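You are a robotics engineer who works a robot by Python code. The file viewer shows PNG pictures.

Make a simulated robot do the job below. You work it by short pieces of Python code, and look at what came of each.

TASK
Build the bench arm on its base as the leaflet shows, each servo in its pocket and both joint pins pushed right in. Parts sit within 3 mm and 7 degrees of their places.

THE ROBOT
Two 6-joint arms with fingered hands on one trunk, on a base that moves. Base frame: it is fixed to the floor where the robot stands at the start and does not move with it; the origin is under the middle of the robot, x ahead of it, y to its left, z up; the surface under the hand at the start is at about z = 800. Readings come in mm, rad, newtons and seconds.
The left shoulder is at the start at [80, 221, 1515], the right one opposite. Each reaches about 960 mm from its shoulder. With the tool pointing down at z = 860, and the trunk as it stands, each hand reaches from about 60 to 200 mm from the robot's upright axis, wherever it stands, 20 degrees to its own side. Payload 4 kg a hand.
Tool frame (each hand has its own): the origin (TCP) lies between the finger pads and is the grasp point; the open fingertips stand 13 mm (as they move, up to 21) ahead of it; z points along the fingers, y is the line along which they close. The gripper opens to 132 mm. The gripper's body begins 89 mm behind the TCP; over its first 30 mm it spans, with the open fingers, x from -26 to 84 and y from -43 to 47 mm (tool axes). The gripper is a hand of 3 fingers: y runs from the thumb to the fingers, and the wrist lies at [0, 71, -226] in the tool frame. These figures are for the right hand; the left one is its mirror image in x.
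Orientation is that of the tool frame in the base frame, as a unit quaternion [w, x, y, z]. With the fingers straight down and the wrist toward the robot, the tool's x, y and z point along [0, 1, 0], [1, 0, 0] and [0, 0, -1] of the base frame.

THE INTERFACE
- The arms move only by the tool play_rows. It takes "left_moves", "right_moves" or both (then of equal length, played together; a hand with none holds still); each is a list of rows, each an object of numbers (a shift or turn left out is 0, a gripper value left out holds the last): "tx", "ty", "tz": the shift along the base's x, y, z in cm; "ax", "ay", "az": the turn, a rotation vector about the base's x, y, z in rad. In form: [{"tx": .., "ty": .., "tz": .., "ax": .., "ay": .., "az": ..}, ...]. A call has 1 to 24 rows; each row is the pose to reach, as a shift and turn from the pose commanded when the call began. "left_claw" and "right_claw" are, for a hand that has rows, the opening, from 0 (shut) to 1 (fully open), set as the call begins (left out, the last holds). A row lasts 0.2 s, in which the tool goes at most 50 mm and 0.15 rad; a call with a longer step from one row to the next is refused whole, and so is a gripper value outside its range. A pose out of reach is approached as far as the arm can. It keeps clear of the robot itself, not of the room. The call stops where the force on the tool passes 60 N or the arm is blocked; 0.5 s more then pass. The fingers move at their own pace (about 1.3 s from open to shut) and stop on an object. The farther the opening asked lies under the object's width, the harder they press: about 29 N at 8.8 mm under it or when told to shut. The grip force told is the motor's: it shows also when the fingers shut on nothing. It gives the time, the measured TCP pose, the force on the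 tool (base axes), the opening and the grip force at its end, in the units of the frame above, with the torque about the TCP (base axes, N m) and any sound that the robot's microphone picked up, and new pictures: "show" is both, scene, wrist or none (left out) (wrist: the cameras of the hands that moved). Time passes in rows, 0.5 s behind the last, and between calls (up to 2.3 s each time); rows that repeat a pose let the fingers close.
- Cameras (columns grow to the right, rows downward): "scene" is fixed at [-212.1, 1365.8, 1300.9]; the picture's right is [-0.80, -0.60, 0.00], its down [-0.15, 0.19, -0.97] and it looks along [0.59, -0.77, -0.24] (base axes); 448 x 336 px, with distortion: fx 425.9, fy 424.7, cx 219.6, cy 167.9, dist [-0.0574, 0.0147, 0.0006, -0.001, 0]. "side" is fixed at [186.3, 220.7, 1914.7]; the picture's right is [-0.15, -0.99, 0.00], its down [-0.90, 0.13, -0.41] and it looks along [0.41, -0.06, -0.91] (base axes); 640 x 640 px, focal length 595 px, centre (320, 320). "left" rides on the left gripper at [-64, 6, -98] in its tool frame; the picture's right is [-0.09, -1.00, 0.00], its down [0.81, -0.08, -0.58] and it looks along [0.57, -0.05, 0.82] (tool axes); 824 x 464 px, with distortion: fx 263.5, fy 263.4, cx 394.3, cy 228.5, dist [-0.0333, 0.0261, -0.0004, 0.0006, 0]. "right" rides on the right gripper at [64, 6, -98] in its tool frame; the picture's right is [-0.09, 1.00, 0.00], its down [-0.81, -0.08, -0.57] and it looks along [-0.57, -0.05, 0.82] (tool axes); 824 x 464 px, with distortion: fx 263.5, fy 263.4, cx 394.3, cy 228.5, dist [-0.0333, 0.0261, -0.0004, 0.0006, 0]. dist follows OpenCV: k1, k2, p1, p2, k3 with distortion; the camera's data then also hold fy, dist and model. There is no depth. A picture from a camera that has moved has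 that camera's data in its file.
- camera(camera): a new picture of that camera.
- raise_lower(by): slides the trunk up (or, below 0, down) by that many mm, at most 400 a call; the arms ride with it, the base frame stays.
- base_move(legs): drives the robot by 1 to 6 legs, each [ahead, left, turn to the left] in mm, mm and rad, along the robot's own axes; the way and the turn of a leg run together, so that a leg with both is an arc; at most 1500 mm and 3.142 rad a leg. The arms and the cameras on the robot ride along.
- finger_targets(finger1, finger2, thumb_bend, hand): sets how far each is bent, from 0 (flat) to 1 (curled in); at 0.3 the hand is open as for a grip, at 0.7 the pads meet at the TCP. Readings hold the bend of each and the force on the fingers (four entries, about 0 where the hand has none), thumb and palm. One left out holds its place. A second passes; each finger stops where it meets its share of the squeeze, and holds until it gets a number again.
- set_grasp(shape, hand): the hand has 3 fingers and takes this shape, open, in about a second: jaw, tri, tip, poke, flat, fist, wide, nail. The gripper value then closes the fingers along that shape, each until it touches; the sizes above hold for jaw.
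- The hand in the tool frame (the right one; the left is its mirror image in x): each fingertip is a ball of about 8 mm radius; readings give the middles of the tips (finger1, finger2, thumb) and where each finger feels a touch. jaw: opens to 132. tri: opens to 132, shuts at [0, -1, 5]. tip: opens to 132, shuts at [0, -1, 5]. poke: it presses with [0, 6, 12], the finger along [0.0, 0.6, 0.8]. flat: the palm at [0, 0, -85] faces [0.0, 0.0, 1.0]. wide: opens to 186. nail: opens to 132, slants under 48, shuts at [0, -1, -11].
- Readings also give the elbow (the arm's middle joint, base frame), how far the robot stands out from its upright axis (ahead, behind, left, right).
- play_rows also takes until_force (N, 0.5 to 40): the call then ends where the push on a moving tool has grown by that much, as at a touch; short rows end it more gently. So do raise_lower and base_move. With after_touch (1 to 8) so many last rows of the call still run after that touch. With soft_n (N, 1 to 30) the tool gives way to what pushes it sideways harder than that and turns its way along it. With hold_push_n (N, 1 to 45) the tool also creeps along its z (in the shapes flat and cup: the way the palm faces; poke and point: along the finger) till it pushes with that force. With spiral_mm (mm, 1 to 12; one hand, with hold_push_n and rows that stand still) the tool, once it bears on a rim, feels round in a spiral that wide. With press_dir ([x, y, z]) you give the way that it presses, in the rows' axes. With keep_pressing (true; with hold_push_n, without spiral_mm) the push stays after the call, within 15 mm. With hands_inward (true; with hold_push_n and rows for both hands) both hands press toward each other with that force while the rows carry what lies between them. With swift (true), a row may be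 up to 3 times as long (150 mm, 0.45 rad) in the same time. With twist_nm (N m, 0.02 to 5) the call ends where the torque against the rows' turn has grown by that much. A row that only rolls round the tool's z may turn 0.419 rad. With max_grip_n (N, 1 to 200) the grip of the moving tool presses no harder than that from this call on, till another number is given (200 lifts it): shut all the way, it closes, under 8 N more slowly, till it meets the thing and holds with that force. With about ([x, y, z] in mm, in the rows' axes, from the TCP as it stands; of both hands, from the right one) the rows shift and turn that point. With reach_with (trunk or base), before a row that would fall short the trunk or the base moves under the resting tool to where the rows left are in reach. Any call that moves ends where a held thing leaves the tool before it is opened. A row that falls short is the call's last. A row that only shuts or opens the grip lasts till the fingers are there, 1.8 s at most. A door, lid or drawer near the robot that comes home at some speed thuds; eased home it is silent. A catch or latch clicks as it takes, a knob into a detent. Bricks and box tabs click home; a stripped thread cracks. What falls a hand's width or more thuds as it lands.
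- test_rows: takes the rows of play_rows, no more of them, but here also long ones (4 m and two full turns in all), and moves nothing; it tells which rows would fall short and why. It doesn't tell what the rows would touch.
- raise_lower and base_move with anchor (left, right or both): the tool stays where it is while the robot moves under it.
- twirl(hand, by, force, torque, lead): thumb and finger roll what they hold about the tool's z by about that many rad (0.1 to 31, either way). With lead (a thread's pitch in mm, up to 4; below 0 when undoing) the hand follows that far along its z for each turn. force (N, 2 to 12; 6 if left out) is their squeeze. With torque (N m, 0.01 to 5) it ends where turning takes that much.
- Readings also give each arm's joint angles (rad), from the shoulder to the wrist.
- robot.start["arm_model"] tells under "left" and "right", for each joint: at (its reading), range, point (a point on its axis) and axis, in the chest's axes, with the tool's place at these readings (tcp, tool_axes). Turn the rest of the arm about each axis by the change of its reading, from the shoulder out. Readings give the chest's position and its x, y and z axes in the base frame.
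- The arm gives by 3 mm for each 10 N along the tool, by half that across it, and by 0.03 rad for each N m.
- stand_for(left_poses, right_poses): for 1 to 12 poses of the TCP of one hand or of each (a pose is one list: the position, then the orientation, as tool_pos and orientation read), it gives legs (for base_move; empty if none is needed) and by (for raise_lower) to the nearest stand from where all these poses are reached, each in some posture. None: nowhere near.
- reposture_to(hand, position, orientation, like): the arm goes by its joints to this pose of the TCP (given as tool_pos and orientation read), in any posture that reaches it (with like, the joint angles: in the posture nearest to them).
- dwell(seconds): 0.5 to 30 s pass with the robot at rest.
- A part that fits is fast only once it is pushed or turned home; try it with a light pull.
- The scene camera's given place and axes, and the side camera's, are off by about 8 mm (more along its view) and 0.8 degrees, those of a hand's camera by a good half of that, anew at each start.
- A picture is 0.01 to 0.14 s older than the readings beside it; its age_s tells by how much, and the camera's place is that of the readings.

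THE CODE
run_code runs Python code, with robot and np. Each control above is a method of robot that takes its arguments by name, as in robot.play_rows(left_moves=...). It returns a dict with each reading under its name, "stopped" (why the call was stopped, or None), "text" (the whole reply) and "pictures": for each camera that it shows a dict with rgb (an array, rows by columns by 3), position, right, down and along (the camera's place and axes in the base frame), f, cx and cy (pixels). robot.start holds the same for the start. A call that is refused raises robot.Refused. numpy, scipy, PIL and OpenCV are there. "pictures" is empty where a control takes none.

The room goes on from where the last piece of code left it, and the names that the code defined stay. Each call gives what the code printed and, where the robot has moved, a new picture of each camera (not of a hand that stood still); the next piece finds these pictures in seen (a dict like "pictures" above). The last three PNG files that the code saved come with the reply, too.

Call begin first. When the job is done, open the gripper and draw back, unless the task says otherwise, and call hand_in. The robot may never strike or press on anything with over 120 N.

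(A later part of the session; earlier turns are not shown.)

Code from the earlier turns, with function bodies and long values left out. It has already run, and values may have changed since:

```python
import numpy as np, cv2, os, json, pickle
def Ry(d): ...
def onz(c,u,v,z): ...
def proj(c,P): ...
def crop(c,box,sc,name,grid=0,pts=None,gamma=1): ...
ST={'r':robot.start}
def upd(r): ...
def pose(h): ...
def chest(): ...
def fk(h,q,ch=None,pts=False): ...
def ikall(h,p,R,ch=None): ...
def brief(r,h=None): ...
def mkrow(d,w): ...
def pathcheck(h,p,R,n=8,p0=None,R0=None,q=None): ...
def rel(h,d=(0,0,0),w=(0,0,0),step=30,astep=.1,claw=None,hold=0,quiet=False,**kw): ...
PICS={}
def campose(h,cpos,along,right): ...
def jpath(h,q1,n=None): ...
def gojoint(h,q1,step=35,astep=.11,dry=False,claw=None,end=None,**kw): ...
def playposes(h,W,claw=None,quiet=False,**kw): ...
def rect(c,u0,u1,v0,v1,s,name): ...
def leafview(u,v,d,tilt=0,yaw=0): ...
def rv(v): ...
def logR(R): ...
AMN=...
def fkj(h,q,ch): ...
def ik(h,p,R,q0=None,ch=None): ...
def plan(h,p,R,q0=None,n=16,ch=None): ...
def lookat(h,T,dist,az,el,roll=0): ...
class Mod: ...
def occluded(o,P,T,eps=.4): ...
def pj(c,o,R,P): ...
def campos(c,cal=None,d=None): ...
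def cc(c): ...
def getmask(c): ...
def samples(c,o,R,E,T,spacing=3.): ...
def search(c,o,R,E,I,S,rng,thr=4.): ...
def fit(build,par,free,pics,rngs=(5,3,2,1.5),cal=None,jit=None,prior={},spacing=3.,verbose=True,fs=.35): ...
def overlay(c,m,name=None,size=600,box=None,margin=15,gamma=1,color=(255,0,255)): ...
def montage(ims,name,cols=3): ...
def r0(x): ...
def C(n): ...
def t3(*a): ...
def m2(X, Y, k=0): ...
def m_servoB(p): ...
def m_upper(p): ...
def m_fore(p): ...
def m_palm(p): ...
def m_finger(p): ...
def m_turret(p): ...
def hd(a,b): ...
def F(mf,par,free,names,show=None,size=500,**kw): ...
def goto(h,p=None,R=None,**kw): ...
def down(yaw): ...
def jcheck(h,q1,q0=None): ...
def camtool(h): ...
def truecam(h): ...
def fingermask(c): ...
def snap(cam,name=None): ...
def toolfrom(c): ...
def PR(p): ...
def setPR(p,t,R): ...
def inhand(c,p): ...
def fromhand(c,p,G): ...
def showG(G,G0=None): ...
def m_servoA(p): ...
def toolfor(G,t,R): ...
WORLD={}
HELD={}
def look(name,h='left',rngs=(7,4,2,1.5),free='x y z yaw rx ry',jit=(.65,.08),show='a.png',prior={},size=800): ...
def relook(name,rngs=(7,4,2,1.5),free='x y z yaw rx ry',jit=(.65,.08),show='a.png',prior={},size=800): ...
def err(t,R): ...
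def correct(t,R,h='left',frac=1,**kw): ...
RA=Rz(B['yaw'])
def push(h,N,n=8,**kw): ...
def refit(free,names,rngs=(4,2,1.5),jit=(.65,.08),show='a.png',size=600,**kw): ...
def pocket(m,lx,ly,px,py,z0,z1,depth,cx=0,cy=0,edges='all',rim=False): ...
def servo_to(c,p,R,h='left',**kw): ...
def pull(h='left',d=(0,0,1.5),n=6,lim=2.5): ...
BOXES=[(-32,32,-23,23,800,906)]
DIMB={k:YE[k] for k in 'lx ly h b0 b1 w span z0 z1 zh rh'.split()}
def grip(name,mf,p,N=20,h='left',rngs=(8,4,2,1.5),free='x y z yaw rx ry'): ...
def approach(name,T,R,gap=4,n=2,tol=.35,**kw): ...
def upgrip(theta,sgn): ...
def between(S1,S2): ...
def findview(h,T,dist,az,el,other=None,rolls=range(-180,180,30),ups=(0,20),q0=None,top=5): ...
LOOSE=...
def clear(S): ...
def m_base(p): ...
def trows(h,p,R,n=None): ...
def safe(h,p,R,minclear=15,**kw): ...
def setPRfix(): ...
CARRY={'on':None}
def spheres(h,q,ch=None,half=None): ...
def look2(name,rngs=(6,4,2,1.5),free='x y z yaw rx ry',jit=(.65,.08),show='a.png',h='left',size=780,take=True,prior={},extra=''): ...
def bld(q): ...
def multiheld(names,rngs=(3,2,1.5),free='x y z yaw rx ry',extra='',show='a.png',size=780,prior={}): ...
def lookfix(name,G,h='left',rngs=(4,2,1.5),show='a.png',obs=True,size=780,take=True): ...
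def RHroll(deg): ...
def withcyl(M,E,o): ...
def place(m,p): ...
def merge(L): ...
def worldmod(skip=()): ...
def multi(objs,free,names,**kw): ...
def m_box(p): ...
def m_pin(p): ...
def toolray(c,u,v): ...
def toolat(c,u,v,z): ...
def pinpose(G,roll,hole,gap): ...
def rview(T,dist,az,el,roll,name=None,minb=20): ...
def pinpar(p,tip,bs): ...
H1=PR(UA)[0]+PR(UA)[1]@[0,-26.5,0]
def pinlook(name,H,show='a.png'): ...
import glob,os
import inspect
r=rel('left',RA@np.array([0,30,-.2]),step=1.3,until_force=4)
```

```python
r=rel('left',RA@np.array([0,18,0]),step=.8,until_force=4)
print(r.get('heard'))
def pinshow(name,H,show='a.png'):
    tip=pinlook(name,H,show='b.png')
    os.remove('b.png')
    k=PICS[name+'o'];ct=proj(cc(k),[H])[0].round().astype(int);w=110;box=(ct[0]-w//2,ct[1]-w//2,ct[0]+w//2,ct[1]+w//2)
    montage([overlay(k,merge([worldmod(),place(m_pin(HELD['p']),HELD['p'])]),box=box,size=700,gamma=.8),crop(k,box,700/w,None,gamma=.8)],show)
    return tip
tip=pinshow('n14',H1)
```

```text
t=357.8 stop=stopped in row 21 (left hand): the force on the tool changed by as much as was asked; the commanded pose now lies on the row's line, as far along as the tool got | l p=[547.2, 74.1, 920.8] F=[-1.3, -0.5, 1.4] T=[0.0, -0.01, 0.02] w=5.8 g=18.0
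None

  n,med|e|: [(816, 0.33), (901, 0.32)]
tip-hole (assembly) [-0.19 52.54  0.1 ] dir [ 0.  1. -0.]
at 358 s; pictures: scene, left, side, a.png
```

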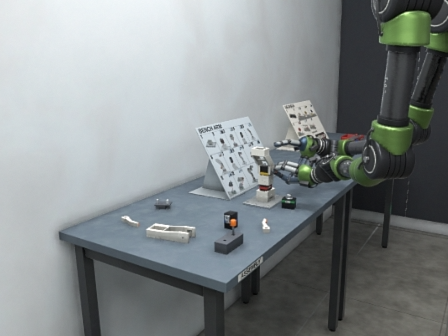

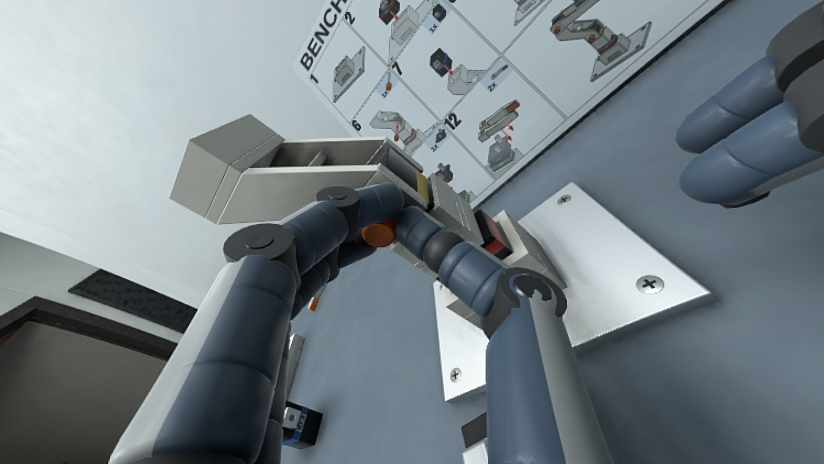

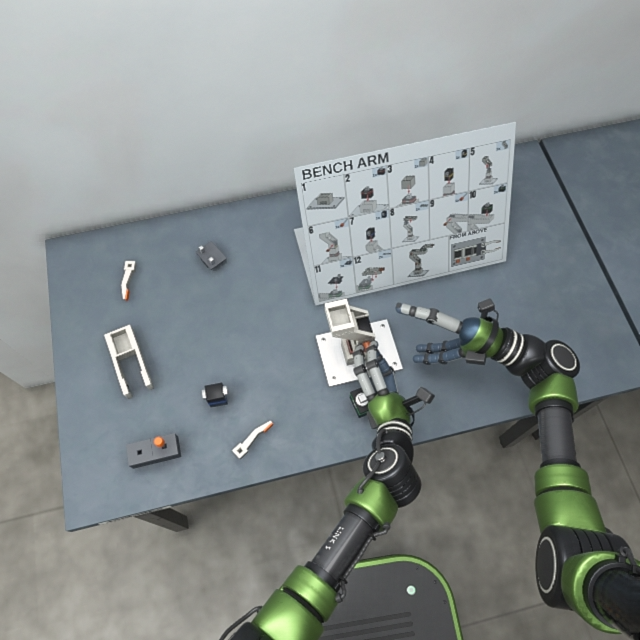

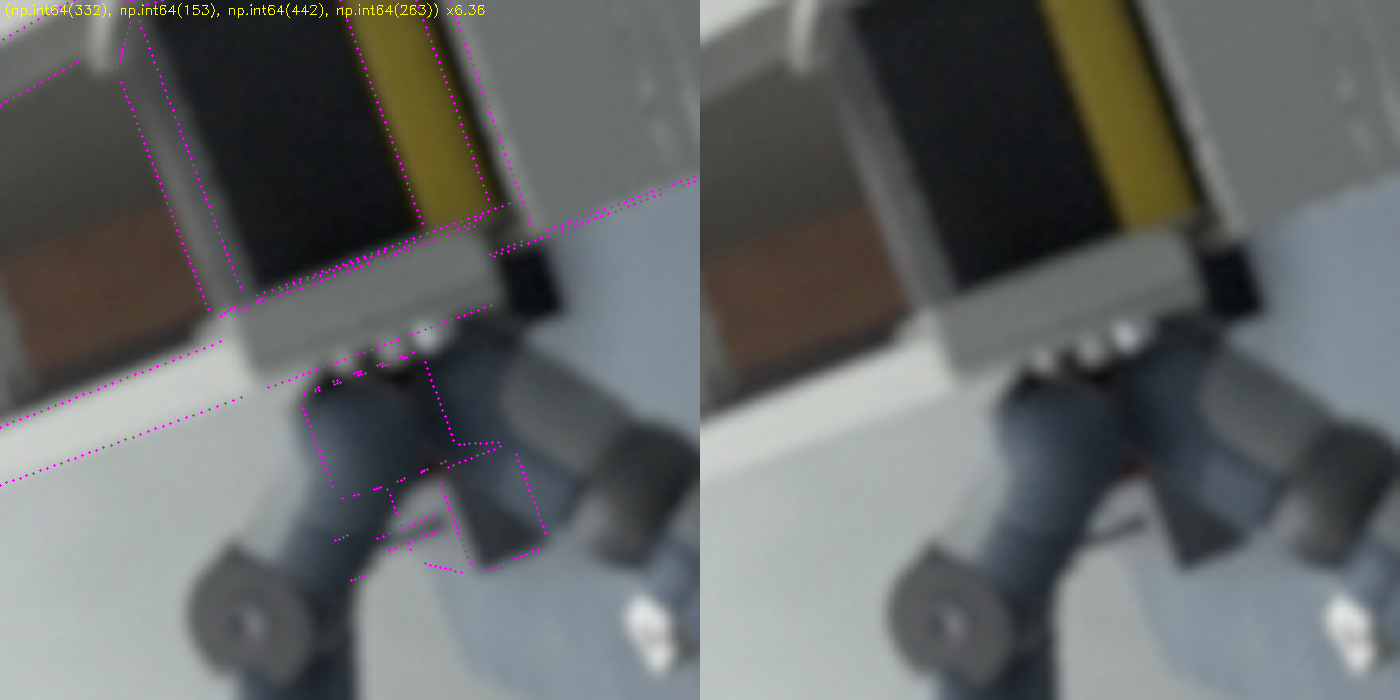

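```python
print(ST['r']['left_fingertips'],ST['r']['left_finger forces'])
r=rel('left',RA@np.array([0,-2.5,0]),step=1.3,hold=1)
r=rel('left',RA@np.array([0,-1,0]),claw=.14,hold=3);print(r['left_fingertips'],r['left_finger forces'])
CARRY['on']=None
r=rel('left',RA@np.array([0,-30,0]),step=4,hold=1)
r=rel('left',claw=0,hold=4,max_grip_n=8);print(r['left_fingertips'])
def m_pinA(p): return m_pin(p)
pp=dict(HELD['p']);WORLD['PA1']=(m_pin,pp)
snap('left','n15');snap('right','n15o')
refit({'PA1':'x y z'},['n15','n15o'],rngs=(6,4,2,1.5),size=700)
t,R=PR(WORLD['PA1'][1]);print('under head - cheek',RA.T@(t-H1))
```

```text
[[-12.5, 4.6, 4.0], [11.6, 13.7, 4.8], [0.5, -9.2, 3.0]] [8.7, 18.3, 0.1, 0.1, 13.6, 0.0]
t=358.5 stop=None | l p=[547.4, 74.7, 920.7] F=[2.2, -0.6, 2.6] T=[-0.02, -0.01, 0.0] w=5.9 g=18.1
t=359.9 stop=None | l p=[546.9, 73.9, 920.7] F=[-0.7, -0.6, -0.5] T=[0.0, 0.02, -0.06] w=18.9 g=0.1
[[-12.1, 19.3, 4.3], [12.0, 16.7, 5.6], [0.0, -18.4, 3.6]] [0.0, 0.0, 0.1, 0.0, 0.0, 0.0]
t=362.2 stop=None | l p=[515.3, 71.1, 921.2] F=[-1.1, -0.2, 0.7] T=[-0.01, -0.04, 0.01] w=18.1 g=0.1
t=364.0 stop=None | l p=[515.2, 70.9, 921.1] F=[-0.5, -1.0, -0.6] T=[0.02, 0.0, 0.0] w=0.1 g=8.0
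[[-11.6, 4.4, 3.9], [11.9, 3.1, 4.9], [0.1, -2.9, 2.7]]
PA1.x=558.42(0.28) PA1.y=78.88(0.30) PA1.z=924.80(0.19)
  n,med|e|: [(776, 0.4), (946, 0.31)]
under head - cheek [-0.4  -3.07 -0.16]
at 364 s; pictures: scene, left, side, a.png
```

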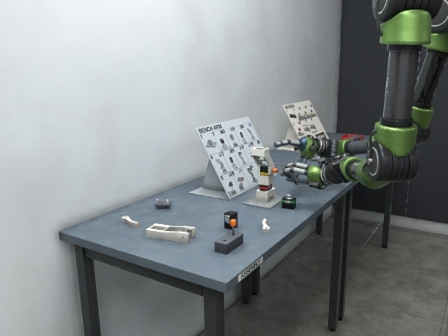

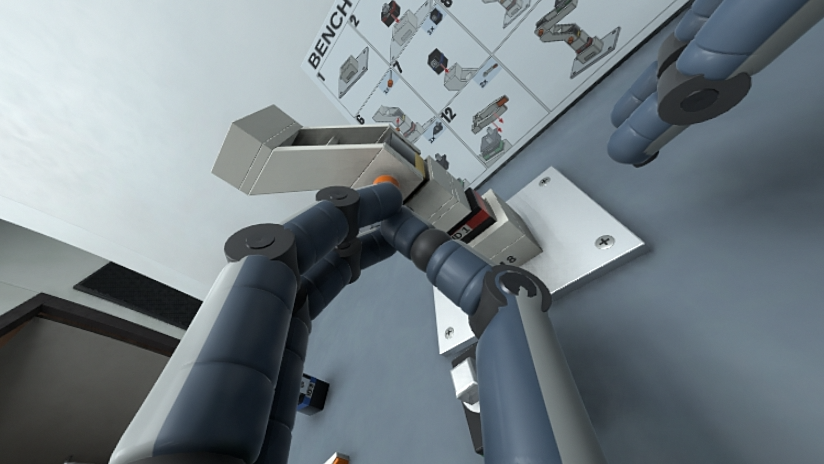

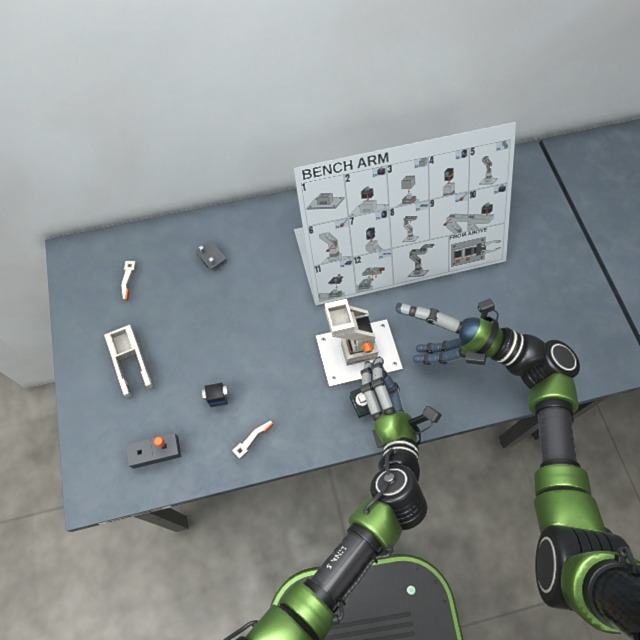

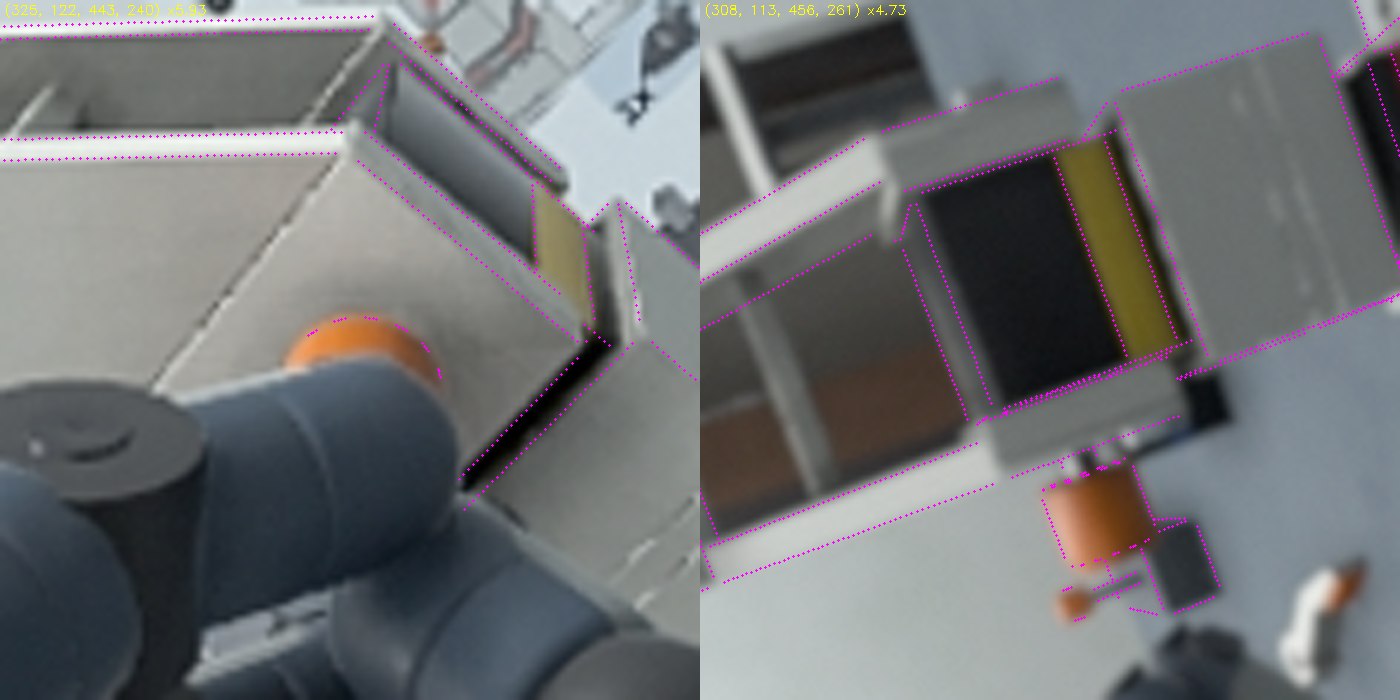

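```python
c=PICS['n15'];tp,tR=toolfrom(c);t,R=PR(WORLD['PA1'][1]);top=t+R[:,2]*14.6
x=tR.T@(top-tp);print('head top in tool',x)
d=tR@np.array([x[0]-0,x[1]+1.5,x[2]-17])
rel('left',d,step=4,hold=1)
r=rel('left',RA@np.array([0,16,0]),step=.8,until_force=6);print(r.get('heard'),r['left_fingertips'],r['left_finger forces'])
snap('left','n16');snap('right','n16o')
refit({'PA1':'x y z'},['n16','n16o'],rngs=(6,4,2,1.5),size=700)
t,R=PR(WORLD['PA1'][1]);print('under head - cheek',RA.T@(t-H1))
```

```text
head top in tool [ 1.32  3.23 29.43]
t=365.3 stop=None | l p=[527.4, 76.1, 924.1] F=[-0.1, -1.5, 0.7] T=[0.04, 0.02, -0.02] w=0.1 g=8.0
t=368.7 stop=stopped in row 15 (left hand): the force on the tool changed by as much as was asked; the commanded pose now lies on the row's line, as far along as the tool got | l p=[534.4, 79.2, 924.9] F=[-1.8, 0.3, 0.0] T=[-0.01, 0.0, 0.02] w=0.1 g=8.7
None [[-11.6, 4.4, 3.9], [11.9, 3.1, 4.9], [-0.5, -3.9, 2.1]] [0.0, 0.0, 0.0, 0.0, 0.0, 0.0]
PA1.x=562.09(0.27) PA1.y=78.83(0.27) PA1.z=925.09(0.22)
  n,med|e|: [(755, 0.41), (923, 0.36)]
under head - cheek [-0.03  0.58  0.13]
at 369 s; pictures: scene, left, side, a.png
```

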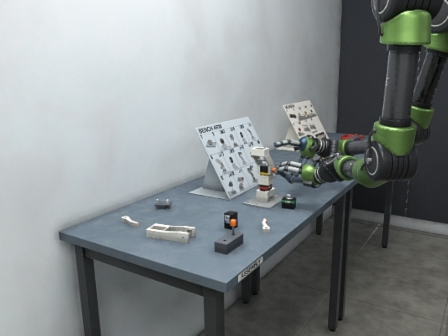

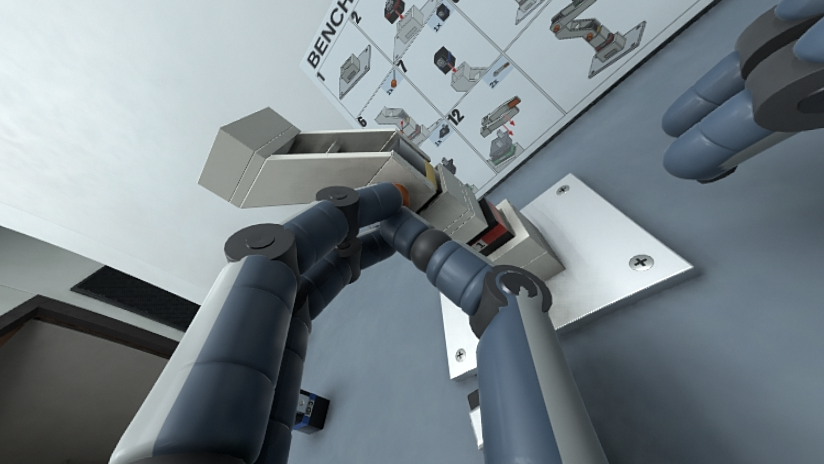

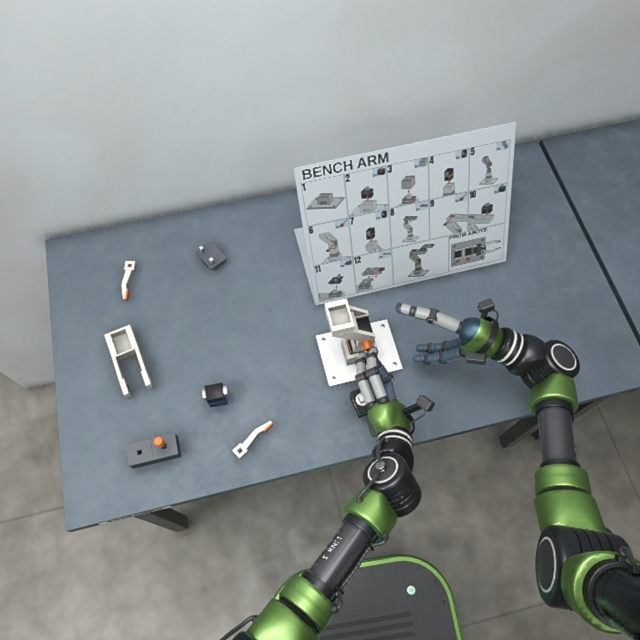

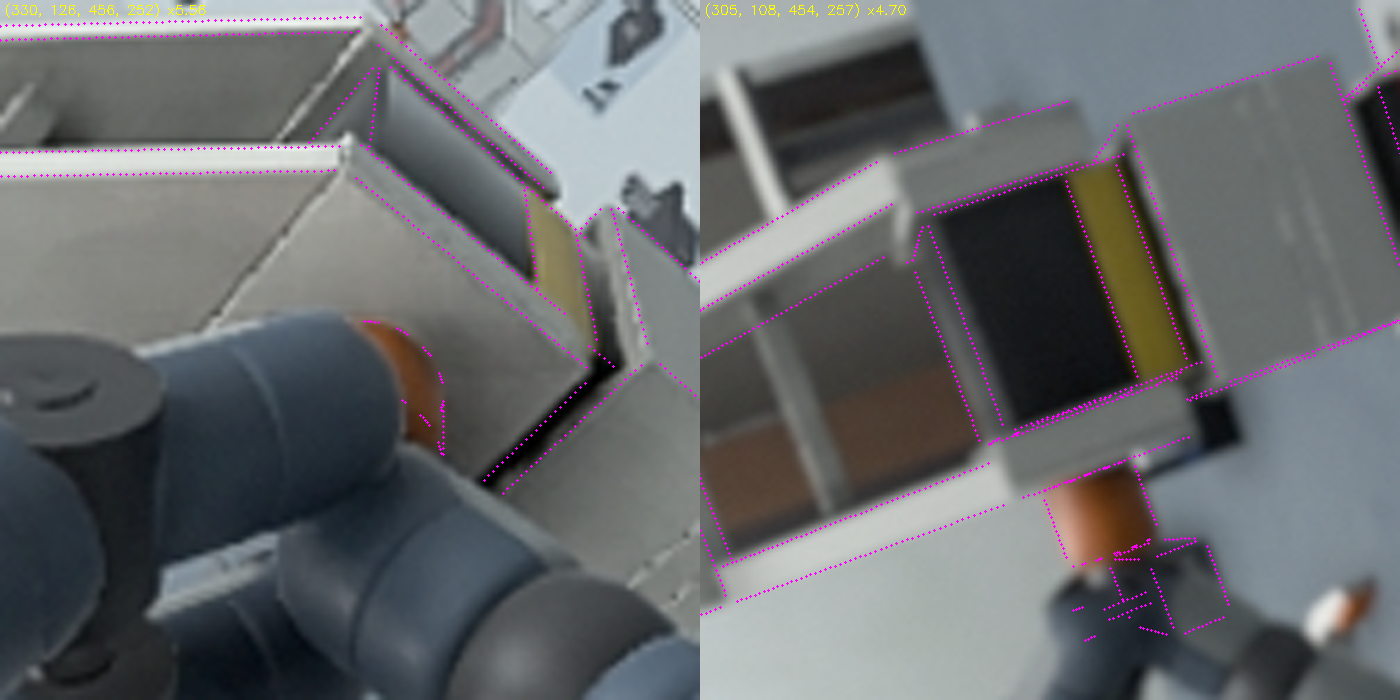

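```python
r=push('left',8,n=8)
print(r['text'])
snap('right','n17o')
r=rel('left',RA@np.array([0,-45,0]),step=5,hold=1)
snap('left','n18');snap('right','n18o')
refit({'PA1':'x y z','UA':'x y z rx ry'},['n18','n18o'],rngs=(4,2,1.5),size=700)
t,R=PR(WORLD['PA1'][1]);u,U=PR(WORLD['UA'][1]);print('under head - cheek',U.T@(t-u))
```

```text
t=370.4 stop=None | l p=[534.8, 79.3, 924.9] F=[-7.7, -2.2, 1.1] T=[0.0, 0.02, -0.09] w=0.1 g=8.0
[]
time: 370.4
left_tool_pos: [534.8, 79.3, 924.9]
left_orientation: [0.617, 0.288, 0.632, 0.369]
left_wrist_force: [-7.7, -2.2, 1.1]
left_mean force: [-6.49, -1.97, -0.31]
left_wrist_torque: [0.0, 0.02, -0.09]
left_gripper_width: 0.1
left_gripper_force: 8.0
left_shape: jaw
left_bend: [0.72, 0.72, 0.72]
left_finger forces: [0.0, 0.0, 0.1, 0.0, 12.9, 0.1]
left_fingertips: [[-11.6, 4.4, 3.9], [11.9, 3.1, 4.9], [-0.8, -2.8, 2.0]]
left_touch: [-, -, [0.4, -2.2, 9.1]]
left_joint angles: [-0.813, -0.042, 0.0, 1.447, -0.84, -0.586, 1.73]
left_elbow: [78.4, 335.3, 1067.6]
right_tool_pos: [559.5, -3.3, 940.8]
right_orientation: [-0.55, 0.8, -0.222, 0.094]
right_wrist_force: [0.1, -0.1, 0.0]
right_mean force: [-0.06, 0.17, 0.09]
right_wrist_torque: [0.02, -0.02, 0.0]
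right_gripper_width: 131.8
right_gripper_force: 0.0
right_shape: jaw
right_bend: [0.3, 0.3, 0.3]
right_finger forces: [0.1, 0.0, 0.1, 0.0, 0.0, 0.0]
right_fingertips: [[11.9, 74.2, 5.2], [-12.5, 74.1, 5.5], [-0.4, -74.9, 5.1]]
right_joint angles: [0.297, 0.14, 0.0, 1.192, 1.92, -1.454, 1.375]
right_elbow: [146.0, -117.7, 1078.3]
left joints allow a turn about the tool's z of: [2.793, -0.349]
trunk travel left (down, up): [-697.0, 143.0]
robot x, y, heading: [-17.6, 131.4, -0.006]
stands out: [614.0, 290.0, 321.0, 405.0]
chest position: [-18.1, 129.7, 1444.5]
chest axes: [[1.0, -0.0063, -0.0008], [0.0063, 1.0, 0.001], [0.0007, -0.001, 1.0]]
t=372.8 stop=None | l p=[492.0, 74.7, 925.0] F=[0.2, -0.2, 0.1] T=[-0.04, 0.01, -0.01] w=0.1 g=8.1
PA1.x=562.23(0.22) PA1.y=78.85(0.28) PA1.z=925.22(0.16) UA.x=588.76(0.14) UA.y=81.01(0.14) UA.z=925.11(0.12) UA.rx=0.09(0.15) UA.ry=-0.77(0.10)
  n,med|e|: [(767, 0.32), (943, 0.27)]
under head - cheek [ -0.21 -26.61   0.15]
at 373 s; pictures: scene, left, side, a.png
```

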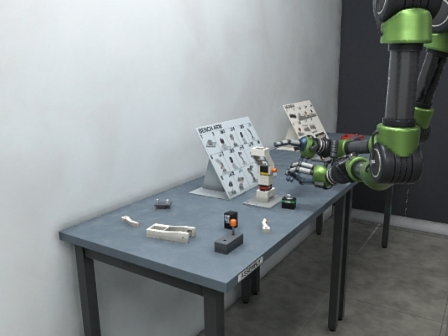

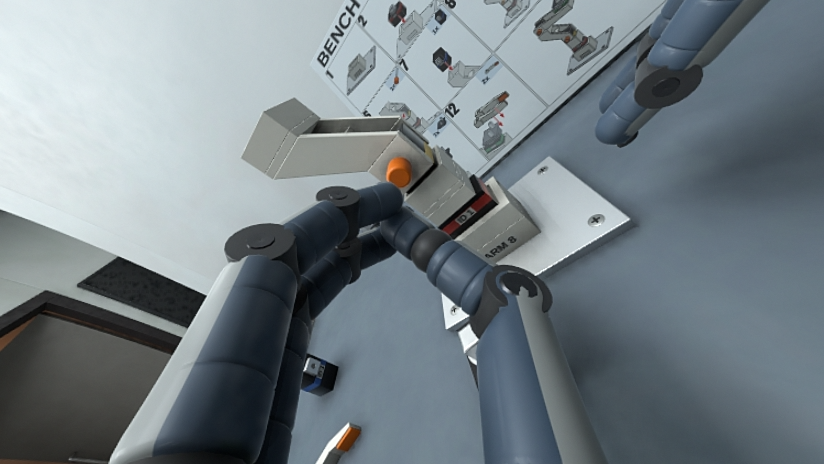

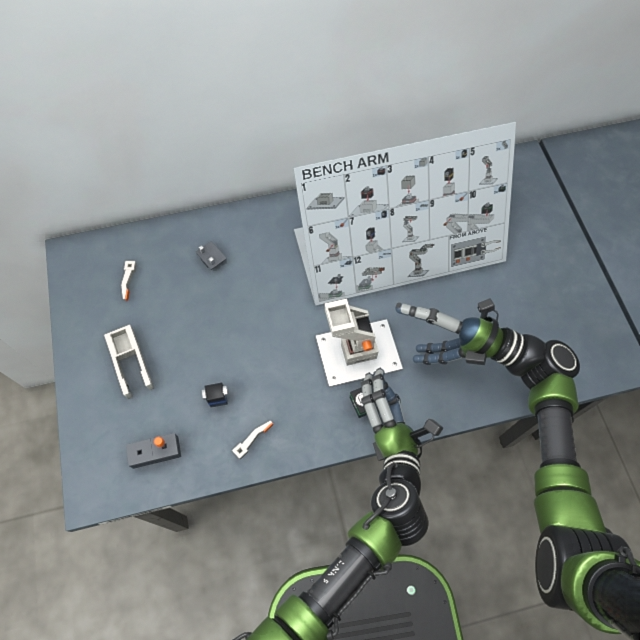

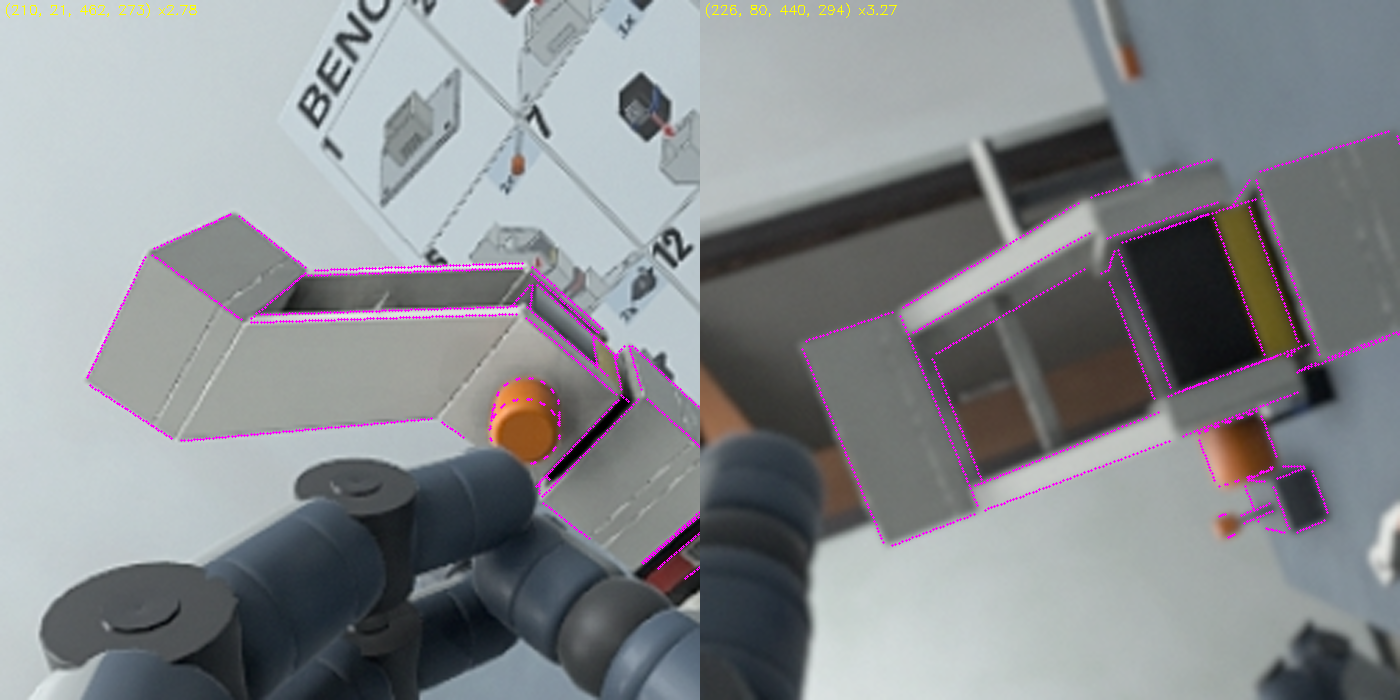

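```python
BOXES.append((-9,9,-42,-26,916,934))
print(DIMB)
ims=[]
for n in ['s3','s7','n0','n2','n3','r3']:
    c=cc(PICS[n]);uv=proj(c,[[528,358,825]])[0];print(n,uv,c['position'],c['cam'])
    w=120;ims.append(crop(c,(uv[0]-w/2,uv[1]-w/2,uv[0]+w/2,uv[1]+w/2),4,None,grid=20,gamma=.7))
montage(ims,'a.png')
```

```text
{'lx': 29.09145836672556, 'ly': 33.353963397285426, 'h': 49.23334390868952, 'b0': 19.089721877875448, 'b1': 27.38437925412305, 'w': 15.689721329179728, 'span': 45.63339697461866, 'z0': 29.3, 'z1': 45.29037071012437, 'zh': 37.35717737084378, 'rh': 3.196086351136757}
s3 [391.14 250.23] [ 527.6   355.21 1034.81] left
s7 [356.13 426.44] [ 675.6   379.47 1036.14] left
n0 [543.35 194.42] [ 438.83  479.18 1066.  ] left
n2 [557.74 172.82] [ 505.61  511.32 1022.55] left
n3 [577.46 240.85] [495.39 560.36 999.78] left
r3 [ 64.51 214.89] [600.99 612.09 989.45] left
at 373 s; pictures: a.png
```

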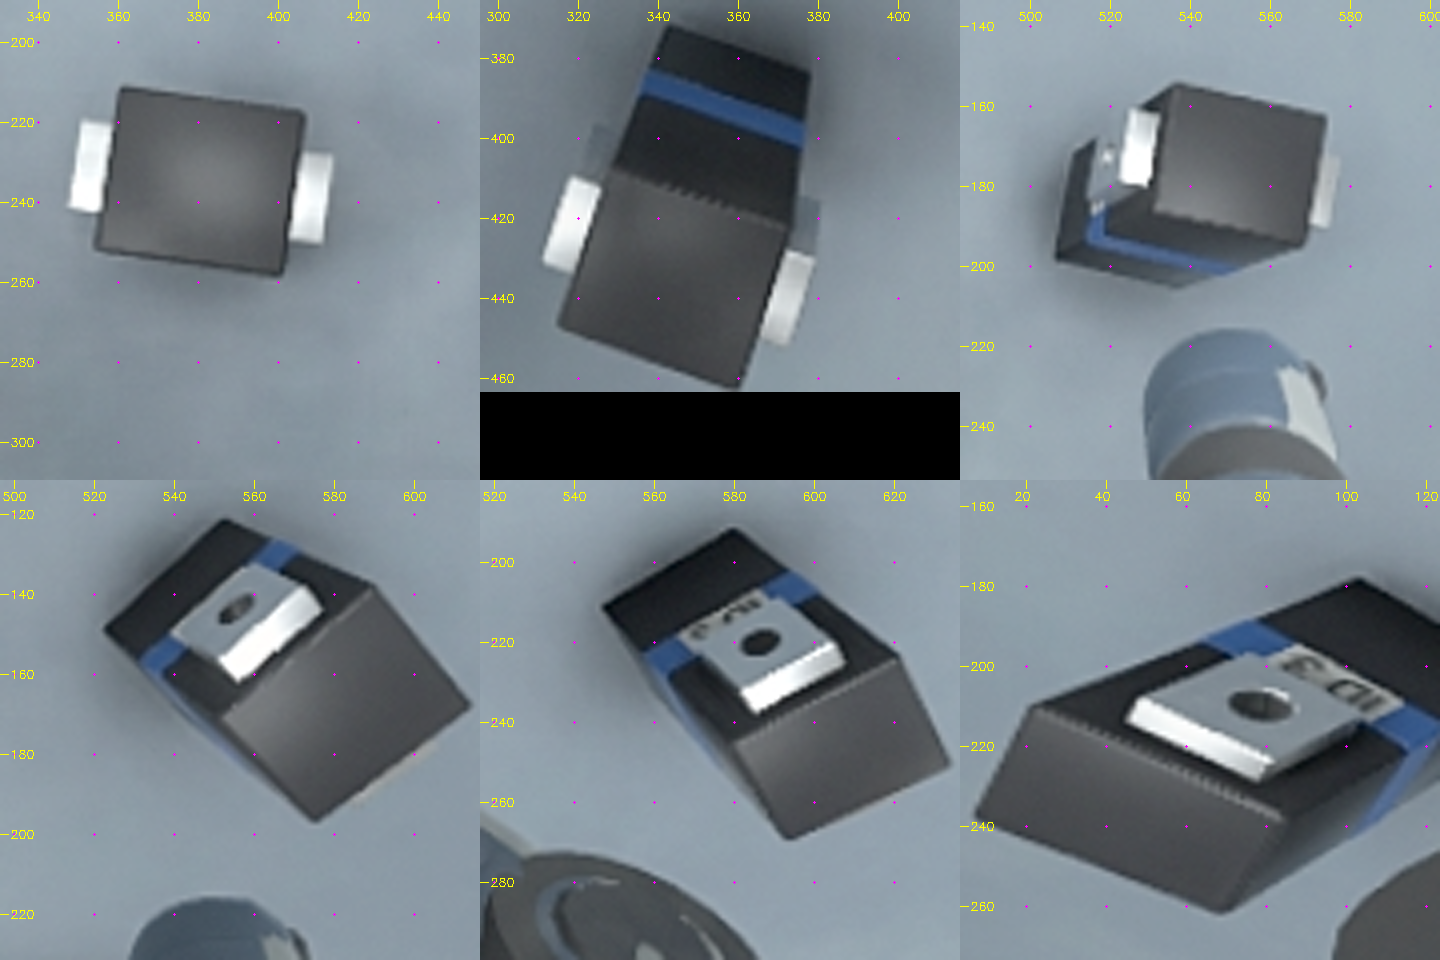

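```python
c=C('s3')
a=onz(c,360.5,211.5,850);b=onz(c,406.5,217,850);d=onz(c,401,258.5,850);e=onz(c,354.5,252,850)
ct=(a+b+d+e)/4;v=(a-b+e-d);print(ct,v/2)
BL=dict(DIMB,x=ct[0],y=ct[1],z=801,yaw=np.degrees(np.arctan2(v[1],v[0]))-90,rx=0,ry=0)
ims=[];BL=F(m_servoB,BL,'x y z yaw',['s3','s7','n0','n2','n3','r3'],ims,size=450,rngs=(7,4,2,1.5),jit=(.65,.08))
ims=[];BL=F(m_servoB,BL,'x y z yaw lx ly h span zh',['s3','s7','n0','n2','n3','r3'],ims,size=450,rngs=(2,1.5),jit=(.65,.08))
montage(ims,'a.png')
u,U=PR(WORLD['UA'][1]);pk=u+U@np.array([WORLD['UA'][1]['ox'],0,86]);print('pocket',pk)
for yw in(BL['yaw'],BL['yaw']+180):
    print('pick',yw,ikall('left',np.array([BL['x'],BL['y'],845]),down(yw)))
for yw in(95,275):
    for dz in (30,70):
        print('place',yw,dz,ikall('left',pk+[0,0,dz],down(yw)))
```

```text
[537.47 366.84 850.  ] [-1.39 32.79  0.  ]
x=537.85(0.31) y=366.37(0.32) z=801.22(0.35) yaw=1.75(0.13)
  n,med|e|: [(83, 0.29), (154, 0.17), (156, 0.19), (214, 0.22), (208, 0.22), (269, 0.23)]
x=537.79(0.31) y=366.27(0.38) z=801.06(0.48) yaw=1.64(0.12) lx=29.38(0.09) ly=33.49(0.12) h=48.98(0.10) span=45.88(0.19) zh=37.46(0.19)
  n,med|e|: [(83, 0.22), (155, 0.15), (155, 0.18), (216, 0.23), (209, 0.19), (269, 0.2)]
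pocket [ 584.58  126.49 1010.5 ]
pick 1.6378792799837705 []
pick 181.63787927998376 []
place 95 30 [(array([-0.28,  0.52,  0.  ,  1.54,  0.65, -1.72,  2.16]), 0.28), (array([-0.28,  0.52,  0.  ,  1.54, -2.49,  1.72, -0.98]), 0.28)]
place 95 70 [(array([-0.28,  0.57,  0.  ,  1.59,  0.67, -1.8 ,  2.22]), 0.21), (array([-0.28,  0.57,  0.  ,  1.59, -2.48,  1.8 , -0.92]), 0.21)]
place 275 30 []
place 275 70 []
at 373 s; pictures: a.png
```

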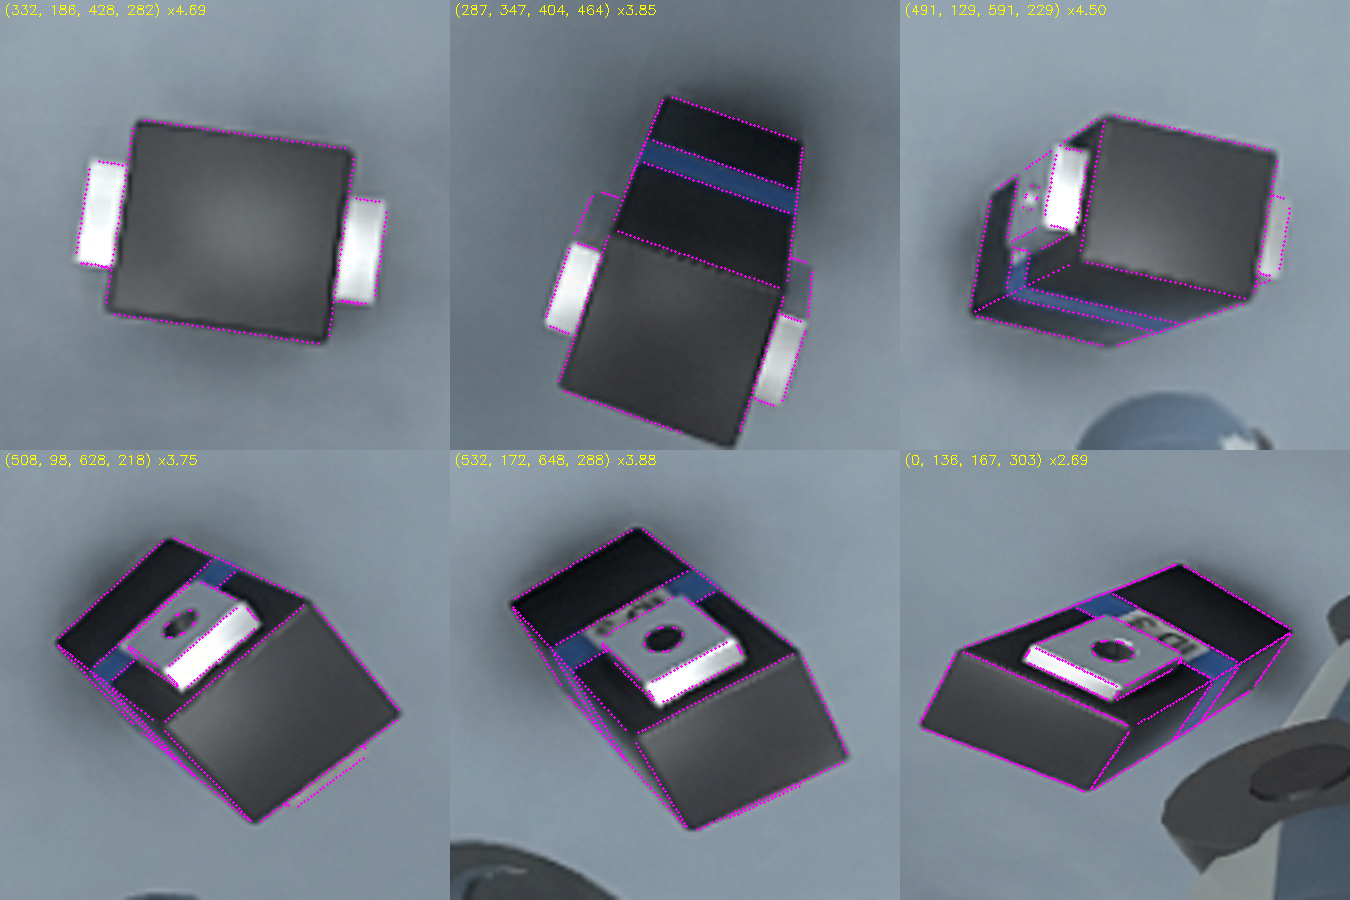

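```python
BL.update(DIMB);BL.update(z=801.2);LOOSE['BL']=(538,366,30,852)
print(AMN['left']['rg'])
cp,cR=chest()
def scan(h,p,yaws,ch=None,Rf=down):
    for yw in yaws:
        best=None
        for j6 in(-2.3,0,2.3):
            for j4 in(0,.8,-.8):
                q,e,mg=ik(h,np.array(p,float),Rf(yw),[0,.5,0,1.2,j4,-1.2,j6],ch)
                if best is None or (e-mg)<best[1]-best[2]: best=(q,e,mg)
        print(yw,best[0],round(best[1],1),round(best[2],2))
scan('left',[538,366,845],[1.6,30,60,95,135,160,181.6,210,275])
print('fwd 100');scan('left',[538,366,845],[1.6,181.6],(cp+[100,0,0],cR))
print('down 100');scan('left',[538,366,845],[1.6,181.6],(cp+[0,0,-100],cR))
print('right 100');scan('left',[538,366,845],[1.6,181.6],(cp+[0,-100,0],cR))
print('left 100');scan('left',[538,366,845],[1.6,181.6],(cp+[0,100,0],cR))
print('place');scan('left',pk+[0,0,40],[95,185,275])
print('place fwd100 up100');scan('left',pk+[0,0,40],[95,185,275],(cp+[100,0,100],cR))
```

```text
[[-1.87  1.87]
 [-1.15  2.16]
 [ 0.    0.  ]
 [ 0.03  2.57]
 [-2.86  2.86]
 [-2.01  2.01]
 [-3.    3.  ]]
1.6 [ 0.04  0.49  0.    1.03 -0.   -2.01 -0.01] 64.6 0.0
30 [ 0.1   0.46  0.    1.06  0.33 -2.01  0.52] 44.6 0.0
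60 [ 0.16  0.39  0.    1.17  0.58 -1.98  1.02] 0.0 0.03
95 [ 0.19  0.27  0.    1.34  0.7  -1.67  1.53] 0.0 0.34
135 [ 0.16  0.14  0.    1.52  0.58 -1.26  2.13] 0.0 0.75
160 [ 0.11  0.08  0.    1.59  0.33 -1.05  2.62] 0.0 0.38
181.6 [ 0.04  0.07  0.    1.61  0.01 -0.98  3.  ] 28.6 0.0
210 [-0.04  0.09  0.    1.57 -0.4  -1.09 -2.49] 0.0 0.51
275 [-0.1   0.29  0.    1.32 -0.69 -1.73 -1.44] 0.0 0.28
fwd 100
1.6 [ 0.05  0.18  0.    1.51 -0.01 -2.01 -0.02] 120.3 0.0
181.6 [ 0.05 -0.2   0.    1.88  0.02 -0.99  3.  ] 25.6 0.0
down 100
1.6 [ 0.04  0.49  0.    1.43 -0.   -2.01 -0.01] 190.5 0.0
181.6 [ 0.04  0.11  0.    1.86  0.01 -1.26  3.  ] 29.1 0.0
right 100
1.6 [ 0.22  0.54  0.    0.94 -0.14 -2.01 -0.22] 48.9 0.0
181.6 [ 0.28  0.11  0.    1.55  0.19 -0.99  2.85] 0.0 0.16
left 100
1.6 [-0.14  0.51  0.    0.99  0.14 -2.01  0.21] 55.6 0.0
181.6 [-0.2   0.09  0.    1.58 -0.18 -0.99 -2.86] 0.0 0.14
place
95 [-0.28  0.53  0.    1.55  0.66 -1.74  2.17] 0.0 0.26
185 [-0.46  0.46  0.    1.68 -0.34 -1.52 -2.68] 0.0 0.32
275 [-0.5   0.72  0.    1.24 -0.74 -2.01 -1.37] 70.3 0.0
place fwd100 up100
95 [-0.34  0.2   0.    1.74  0.63 -1.6   2.14] 0.0 0.41
185 [-0.57  0.14  0.    1.82 -0.41 -1.4  -2.53] 0.0 0.47
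275 [-0.6   0.41  0.    1.46 -0.68 -2.01 -1.21] 69.1 0.0
at 373 s; pictures: none, as the robot has not moved
```

```python
for t in(-20,-12,12,20):
    Rf=lambda yw:down(yw)@Ry(t)
    print('tilt',t,Rf(181.6)[:,2]);scan('left',[538,366,845],[181.6],Rf=Rf);scan('left',[538,366,950],[181.6],Rf=Rf);scan('left',pk+[0,0,40],[95],Rf=Rf)
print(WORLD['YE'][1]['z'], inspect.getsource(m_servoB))
```

```text
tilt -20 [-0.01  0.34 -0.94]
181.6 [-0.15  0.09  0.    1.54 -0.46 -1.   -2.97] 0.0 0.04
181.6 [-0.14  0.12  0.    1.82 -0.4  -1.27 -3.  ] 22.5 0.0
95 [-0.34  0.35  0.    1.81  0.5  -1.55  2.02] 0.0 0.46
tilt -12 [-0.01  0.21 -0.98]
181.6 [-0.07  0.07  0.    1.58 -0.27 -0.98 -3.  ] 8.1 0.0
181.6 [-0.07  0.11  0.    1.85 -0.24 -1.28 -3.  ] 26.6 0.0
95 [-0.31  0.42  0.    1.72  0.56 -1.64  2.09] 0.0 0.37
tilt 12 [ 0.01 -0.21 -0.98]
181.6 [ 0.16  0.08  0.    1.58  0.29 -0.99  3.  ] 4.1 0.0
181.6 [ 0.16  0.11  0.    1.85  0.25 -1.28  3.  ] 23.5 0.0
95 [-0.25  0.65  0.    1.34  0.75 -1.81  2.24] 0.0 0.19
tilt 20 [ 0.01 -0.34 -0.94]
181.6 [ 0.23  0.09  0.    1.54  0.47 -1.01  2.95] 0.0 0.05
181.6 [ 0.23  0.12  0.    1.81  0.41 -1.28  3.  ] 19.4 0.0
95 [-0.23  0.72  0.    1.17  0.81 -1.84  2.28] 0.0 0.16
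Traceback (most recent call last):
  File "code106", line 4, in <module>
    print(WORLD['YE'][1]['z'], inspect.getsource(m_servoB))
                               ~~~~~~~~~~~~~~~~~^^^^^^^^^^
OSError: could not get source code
at 373 s; pictures: none, as the robot has not moved
```

```python
p,R=pose('left')
safe('left',p+[-30,40,70],R,step=20)
q=np.array(ST['r']['left_joint angles'])
pt=np.array([500,400,1020.]);Rt=down(140)
q1,e,mg=ik('left',pt,Rt,[0,.3,0,1.5,.5,-1.4,2.2]);print(q1,e,mg)
if jcheck('left',q1)>20: gojoint('left',q1,end=(pt,Rt),claw=.45)
for dx,dy in((0,-130),(60,-130),(60,-160)):
    ch=(cp+[dx,dy,0],cR);print(dx,dy)
    scan('left',[538,366,845],[181.6],ch);scan('left',[538,366,930],[181.6],ch);scan('left',pk+[0,0,40],[95],ch)
    S=[(c+[dx,dy,0],r) for c,r in spheres('right',ST['r']['right_joint angles'])];print(clear(S))
```

```text
t=375.0 stop=None | l p=[463.5, 115.1, 995.0] F=[0.4, 0.3, 0.1] T=[-0.01, -0.03, 0.01] w=0.1 g=7.8
[ 0.25  0.16  0.    2.03  0.55 -1.7   2.41] 2.210508238024442e-05 0.30511209815286566
jpath min [459.29 112.93 950.15] max [ 518.09  399.99 1020.  ] clear 50 tower
t=379.5 stop=None | l p=[499.2, 400.6, 1018.8] F=[0.1, 0.3, -0.1] T=[0.01, 0.04, -0.02] w=58.8 g=0.1
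0 -130
181.6 [ 0.35  0.13  0.    1.52  0.24 -1.    2.77] 0.0 0.23
181.6 [ 0.35  0.16  0.    1.74  0.21 -1.24  2.83] 0.0 0.17
95 [-0.04  0.48  0.    1.64  0.74 -1.91  2.03] 0.0 0.1
(np.float64(60.03943967074338), 'table')
60 -130
181.6 [ 0.4  -0.02  0.    1.7   0.27 -1.04  2.72] 0.0 0.29
181.6 [ 0.4   0.01  0.    1.92  0.25 -1.28  2.78] 0.0 0.22
95 [-0.04  0.34  0.    1.86  0.76 -1.96  2.1 ] 0.0 0.04
(np.float64(60.03943967074338), 'table')
60 -160
181.6 [ 0.47  0.02  0.    1.66  0.32 -1.06  2.64] 0.0 0.37
181.6 [ 0.47  0.04  0.    1.88  0.29 -1.29  2.71] 0.0 0.29
95 [ 0.02  0.34  0.    1.87  0.79 -2.    2.06] 0.0 0.01
(np.float64(60.03943967074338), 'table')
at 380 s; pictures: scene, left, side
```

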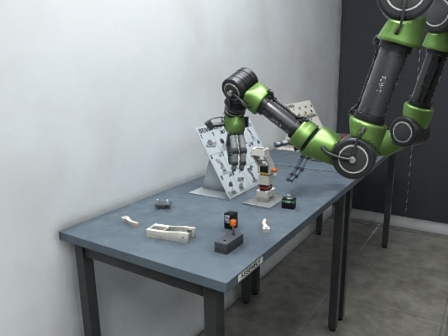

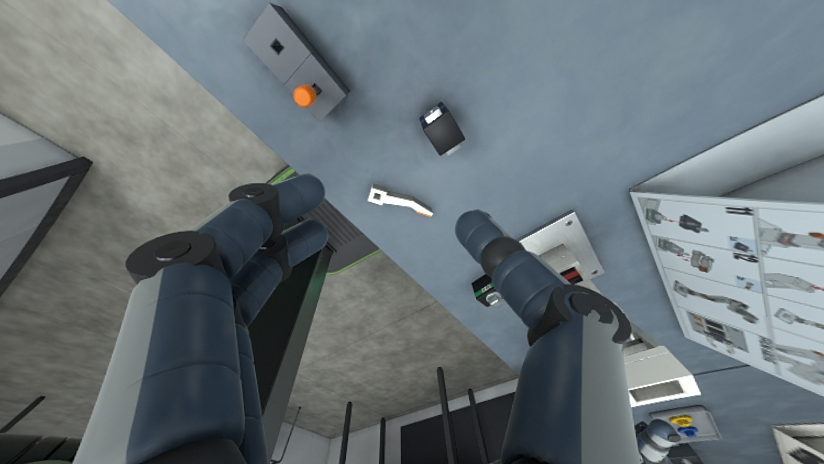

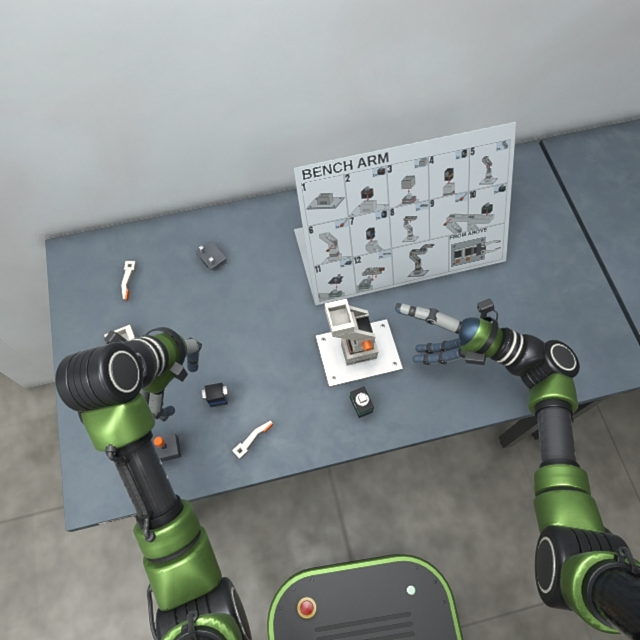

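```python
r=upd(robot.base_move(legs=[[0,-120,0]]));brief(r);print(r['robot x, y, heading'])
WORLD['BL']=(m_servoB,BL)
ptB=np.array([BL['x'],BL['y'],900.]);RB=down(BL['yaw']+180)
safe('left',ptB,RB,claw=.42,hold=2)
print(ST['r']['left_joint angles'])
c=snap('left','b0')
refit({'BL':'x y yaw'},['b0'],rngs=(8,4,2,1.5),jit=(.3,.05),size=800)
```

```text
t=381.6 stop=None | l p=[498.7, 279.4, 1019.4] F=[-0.4, 0.5, -0.6] T=[-0.02, -0.04, -0.01] w=58.8 g=0.0 | r p=[560.3, -122.1, 939.7] F=[0.3, 0.2, -0.3] T=[0.03, -0.02, 0.03] w=131.8 g=0.0
[-20.8, 9.6, -0.01]
t=383.7 stop=None | l p=[537.1, 365.5, 899.7] F=[1.2, 1.3, 0.2] T=[0.0, 0.02, -0.02] w=55.0 g=0.1
[0.328, 0.124, 0.0, 1.703, 0.208, -1.161, 2.834]
BL.x=538.01(0.20) BL.y=365.85(0.21) BL.yaw=1.73(0.33)
  n,med|e|: [(597, 0.27)]
at 384 s; pictures: scene, right, left, side, a.png
```

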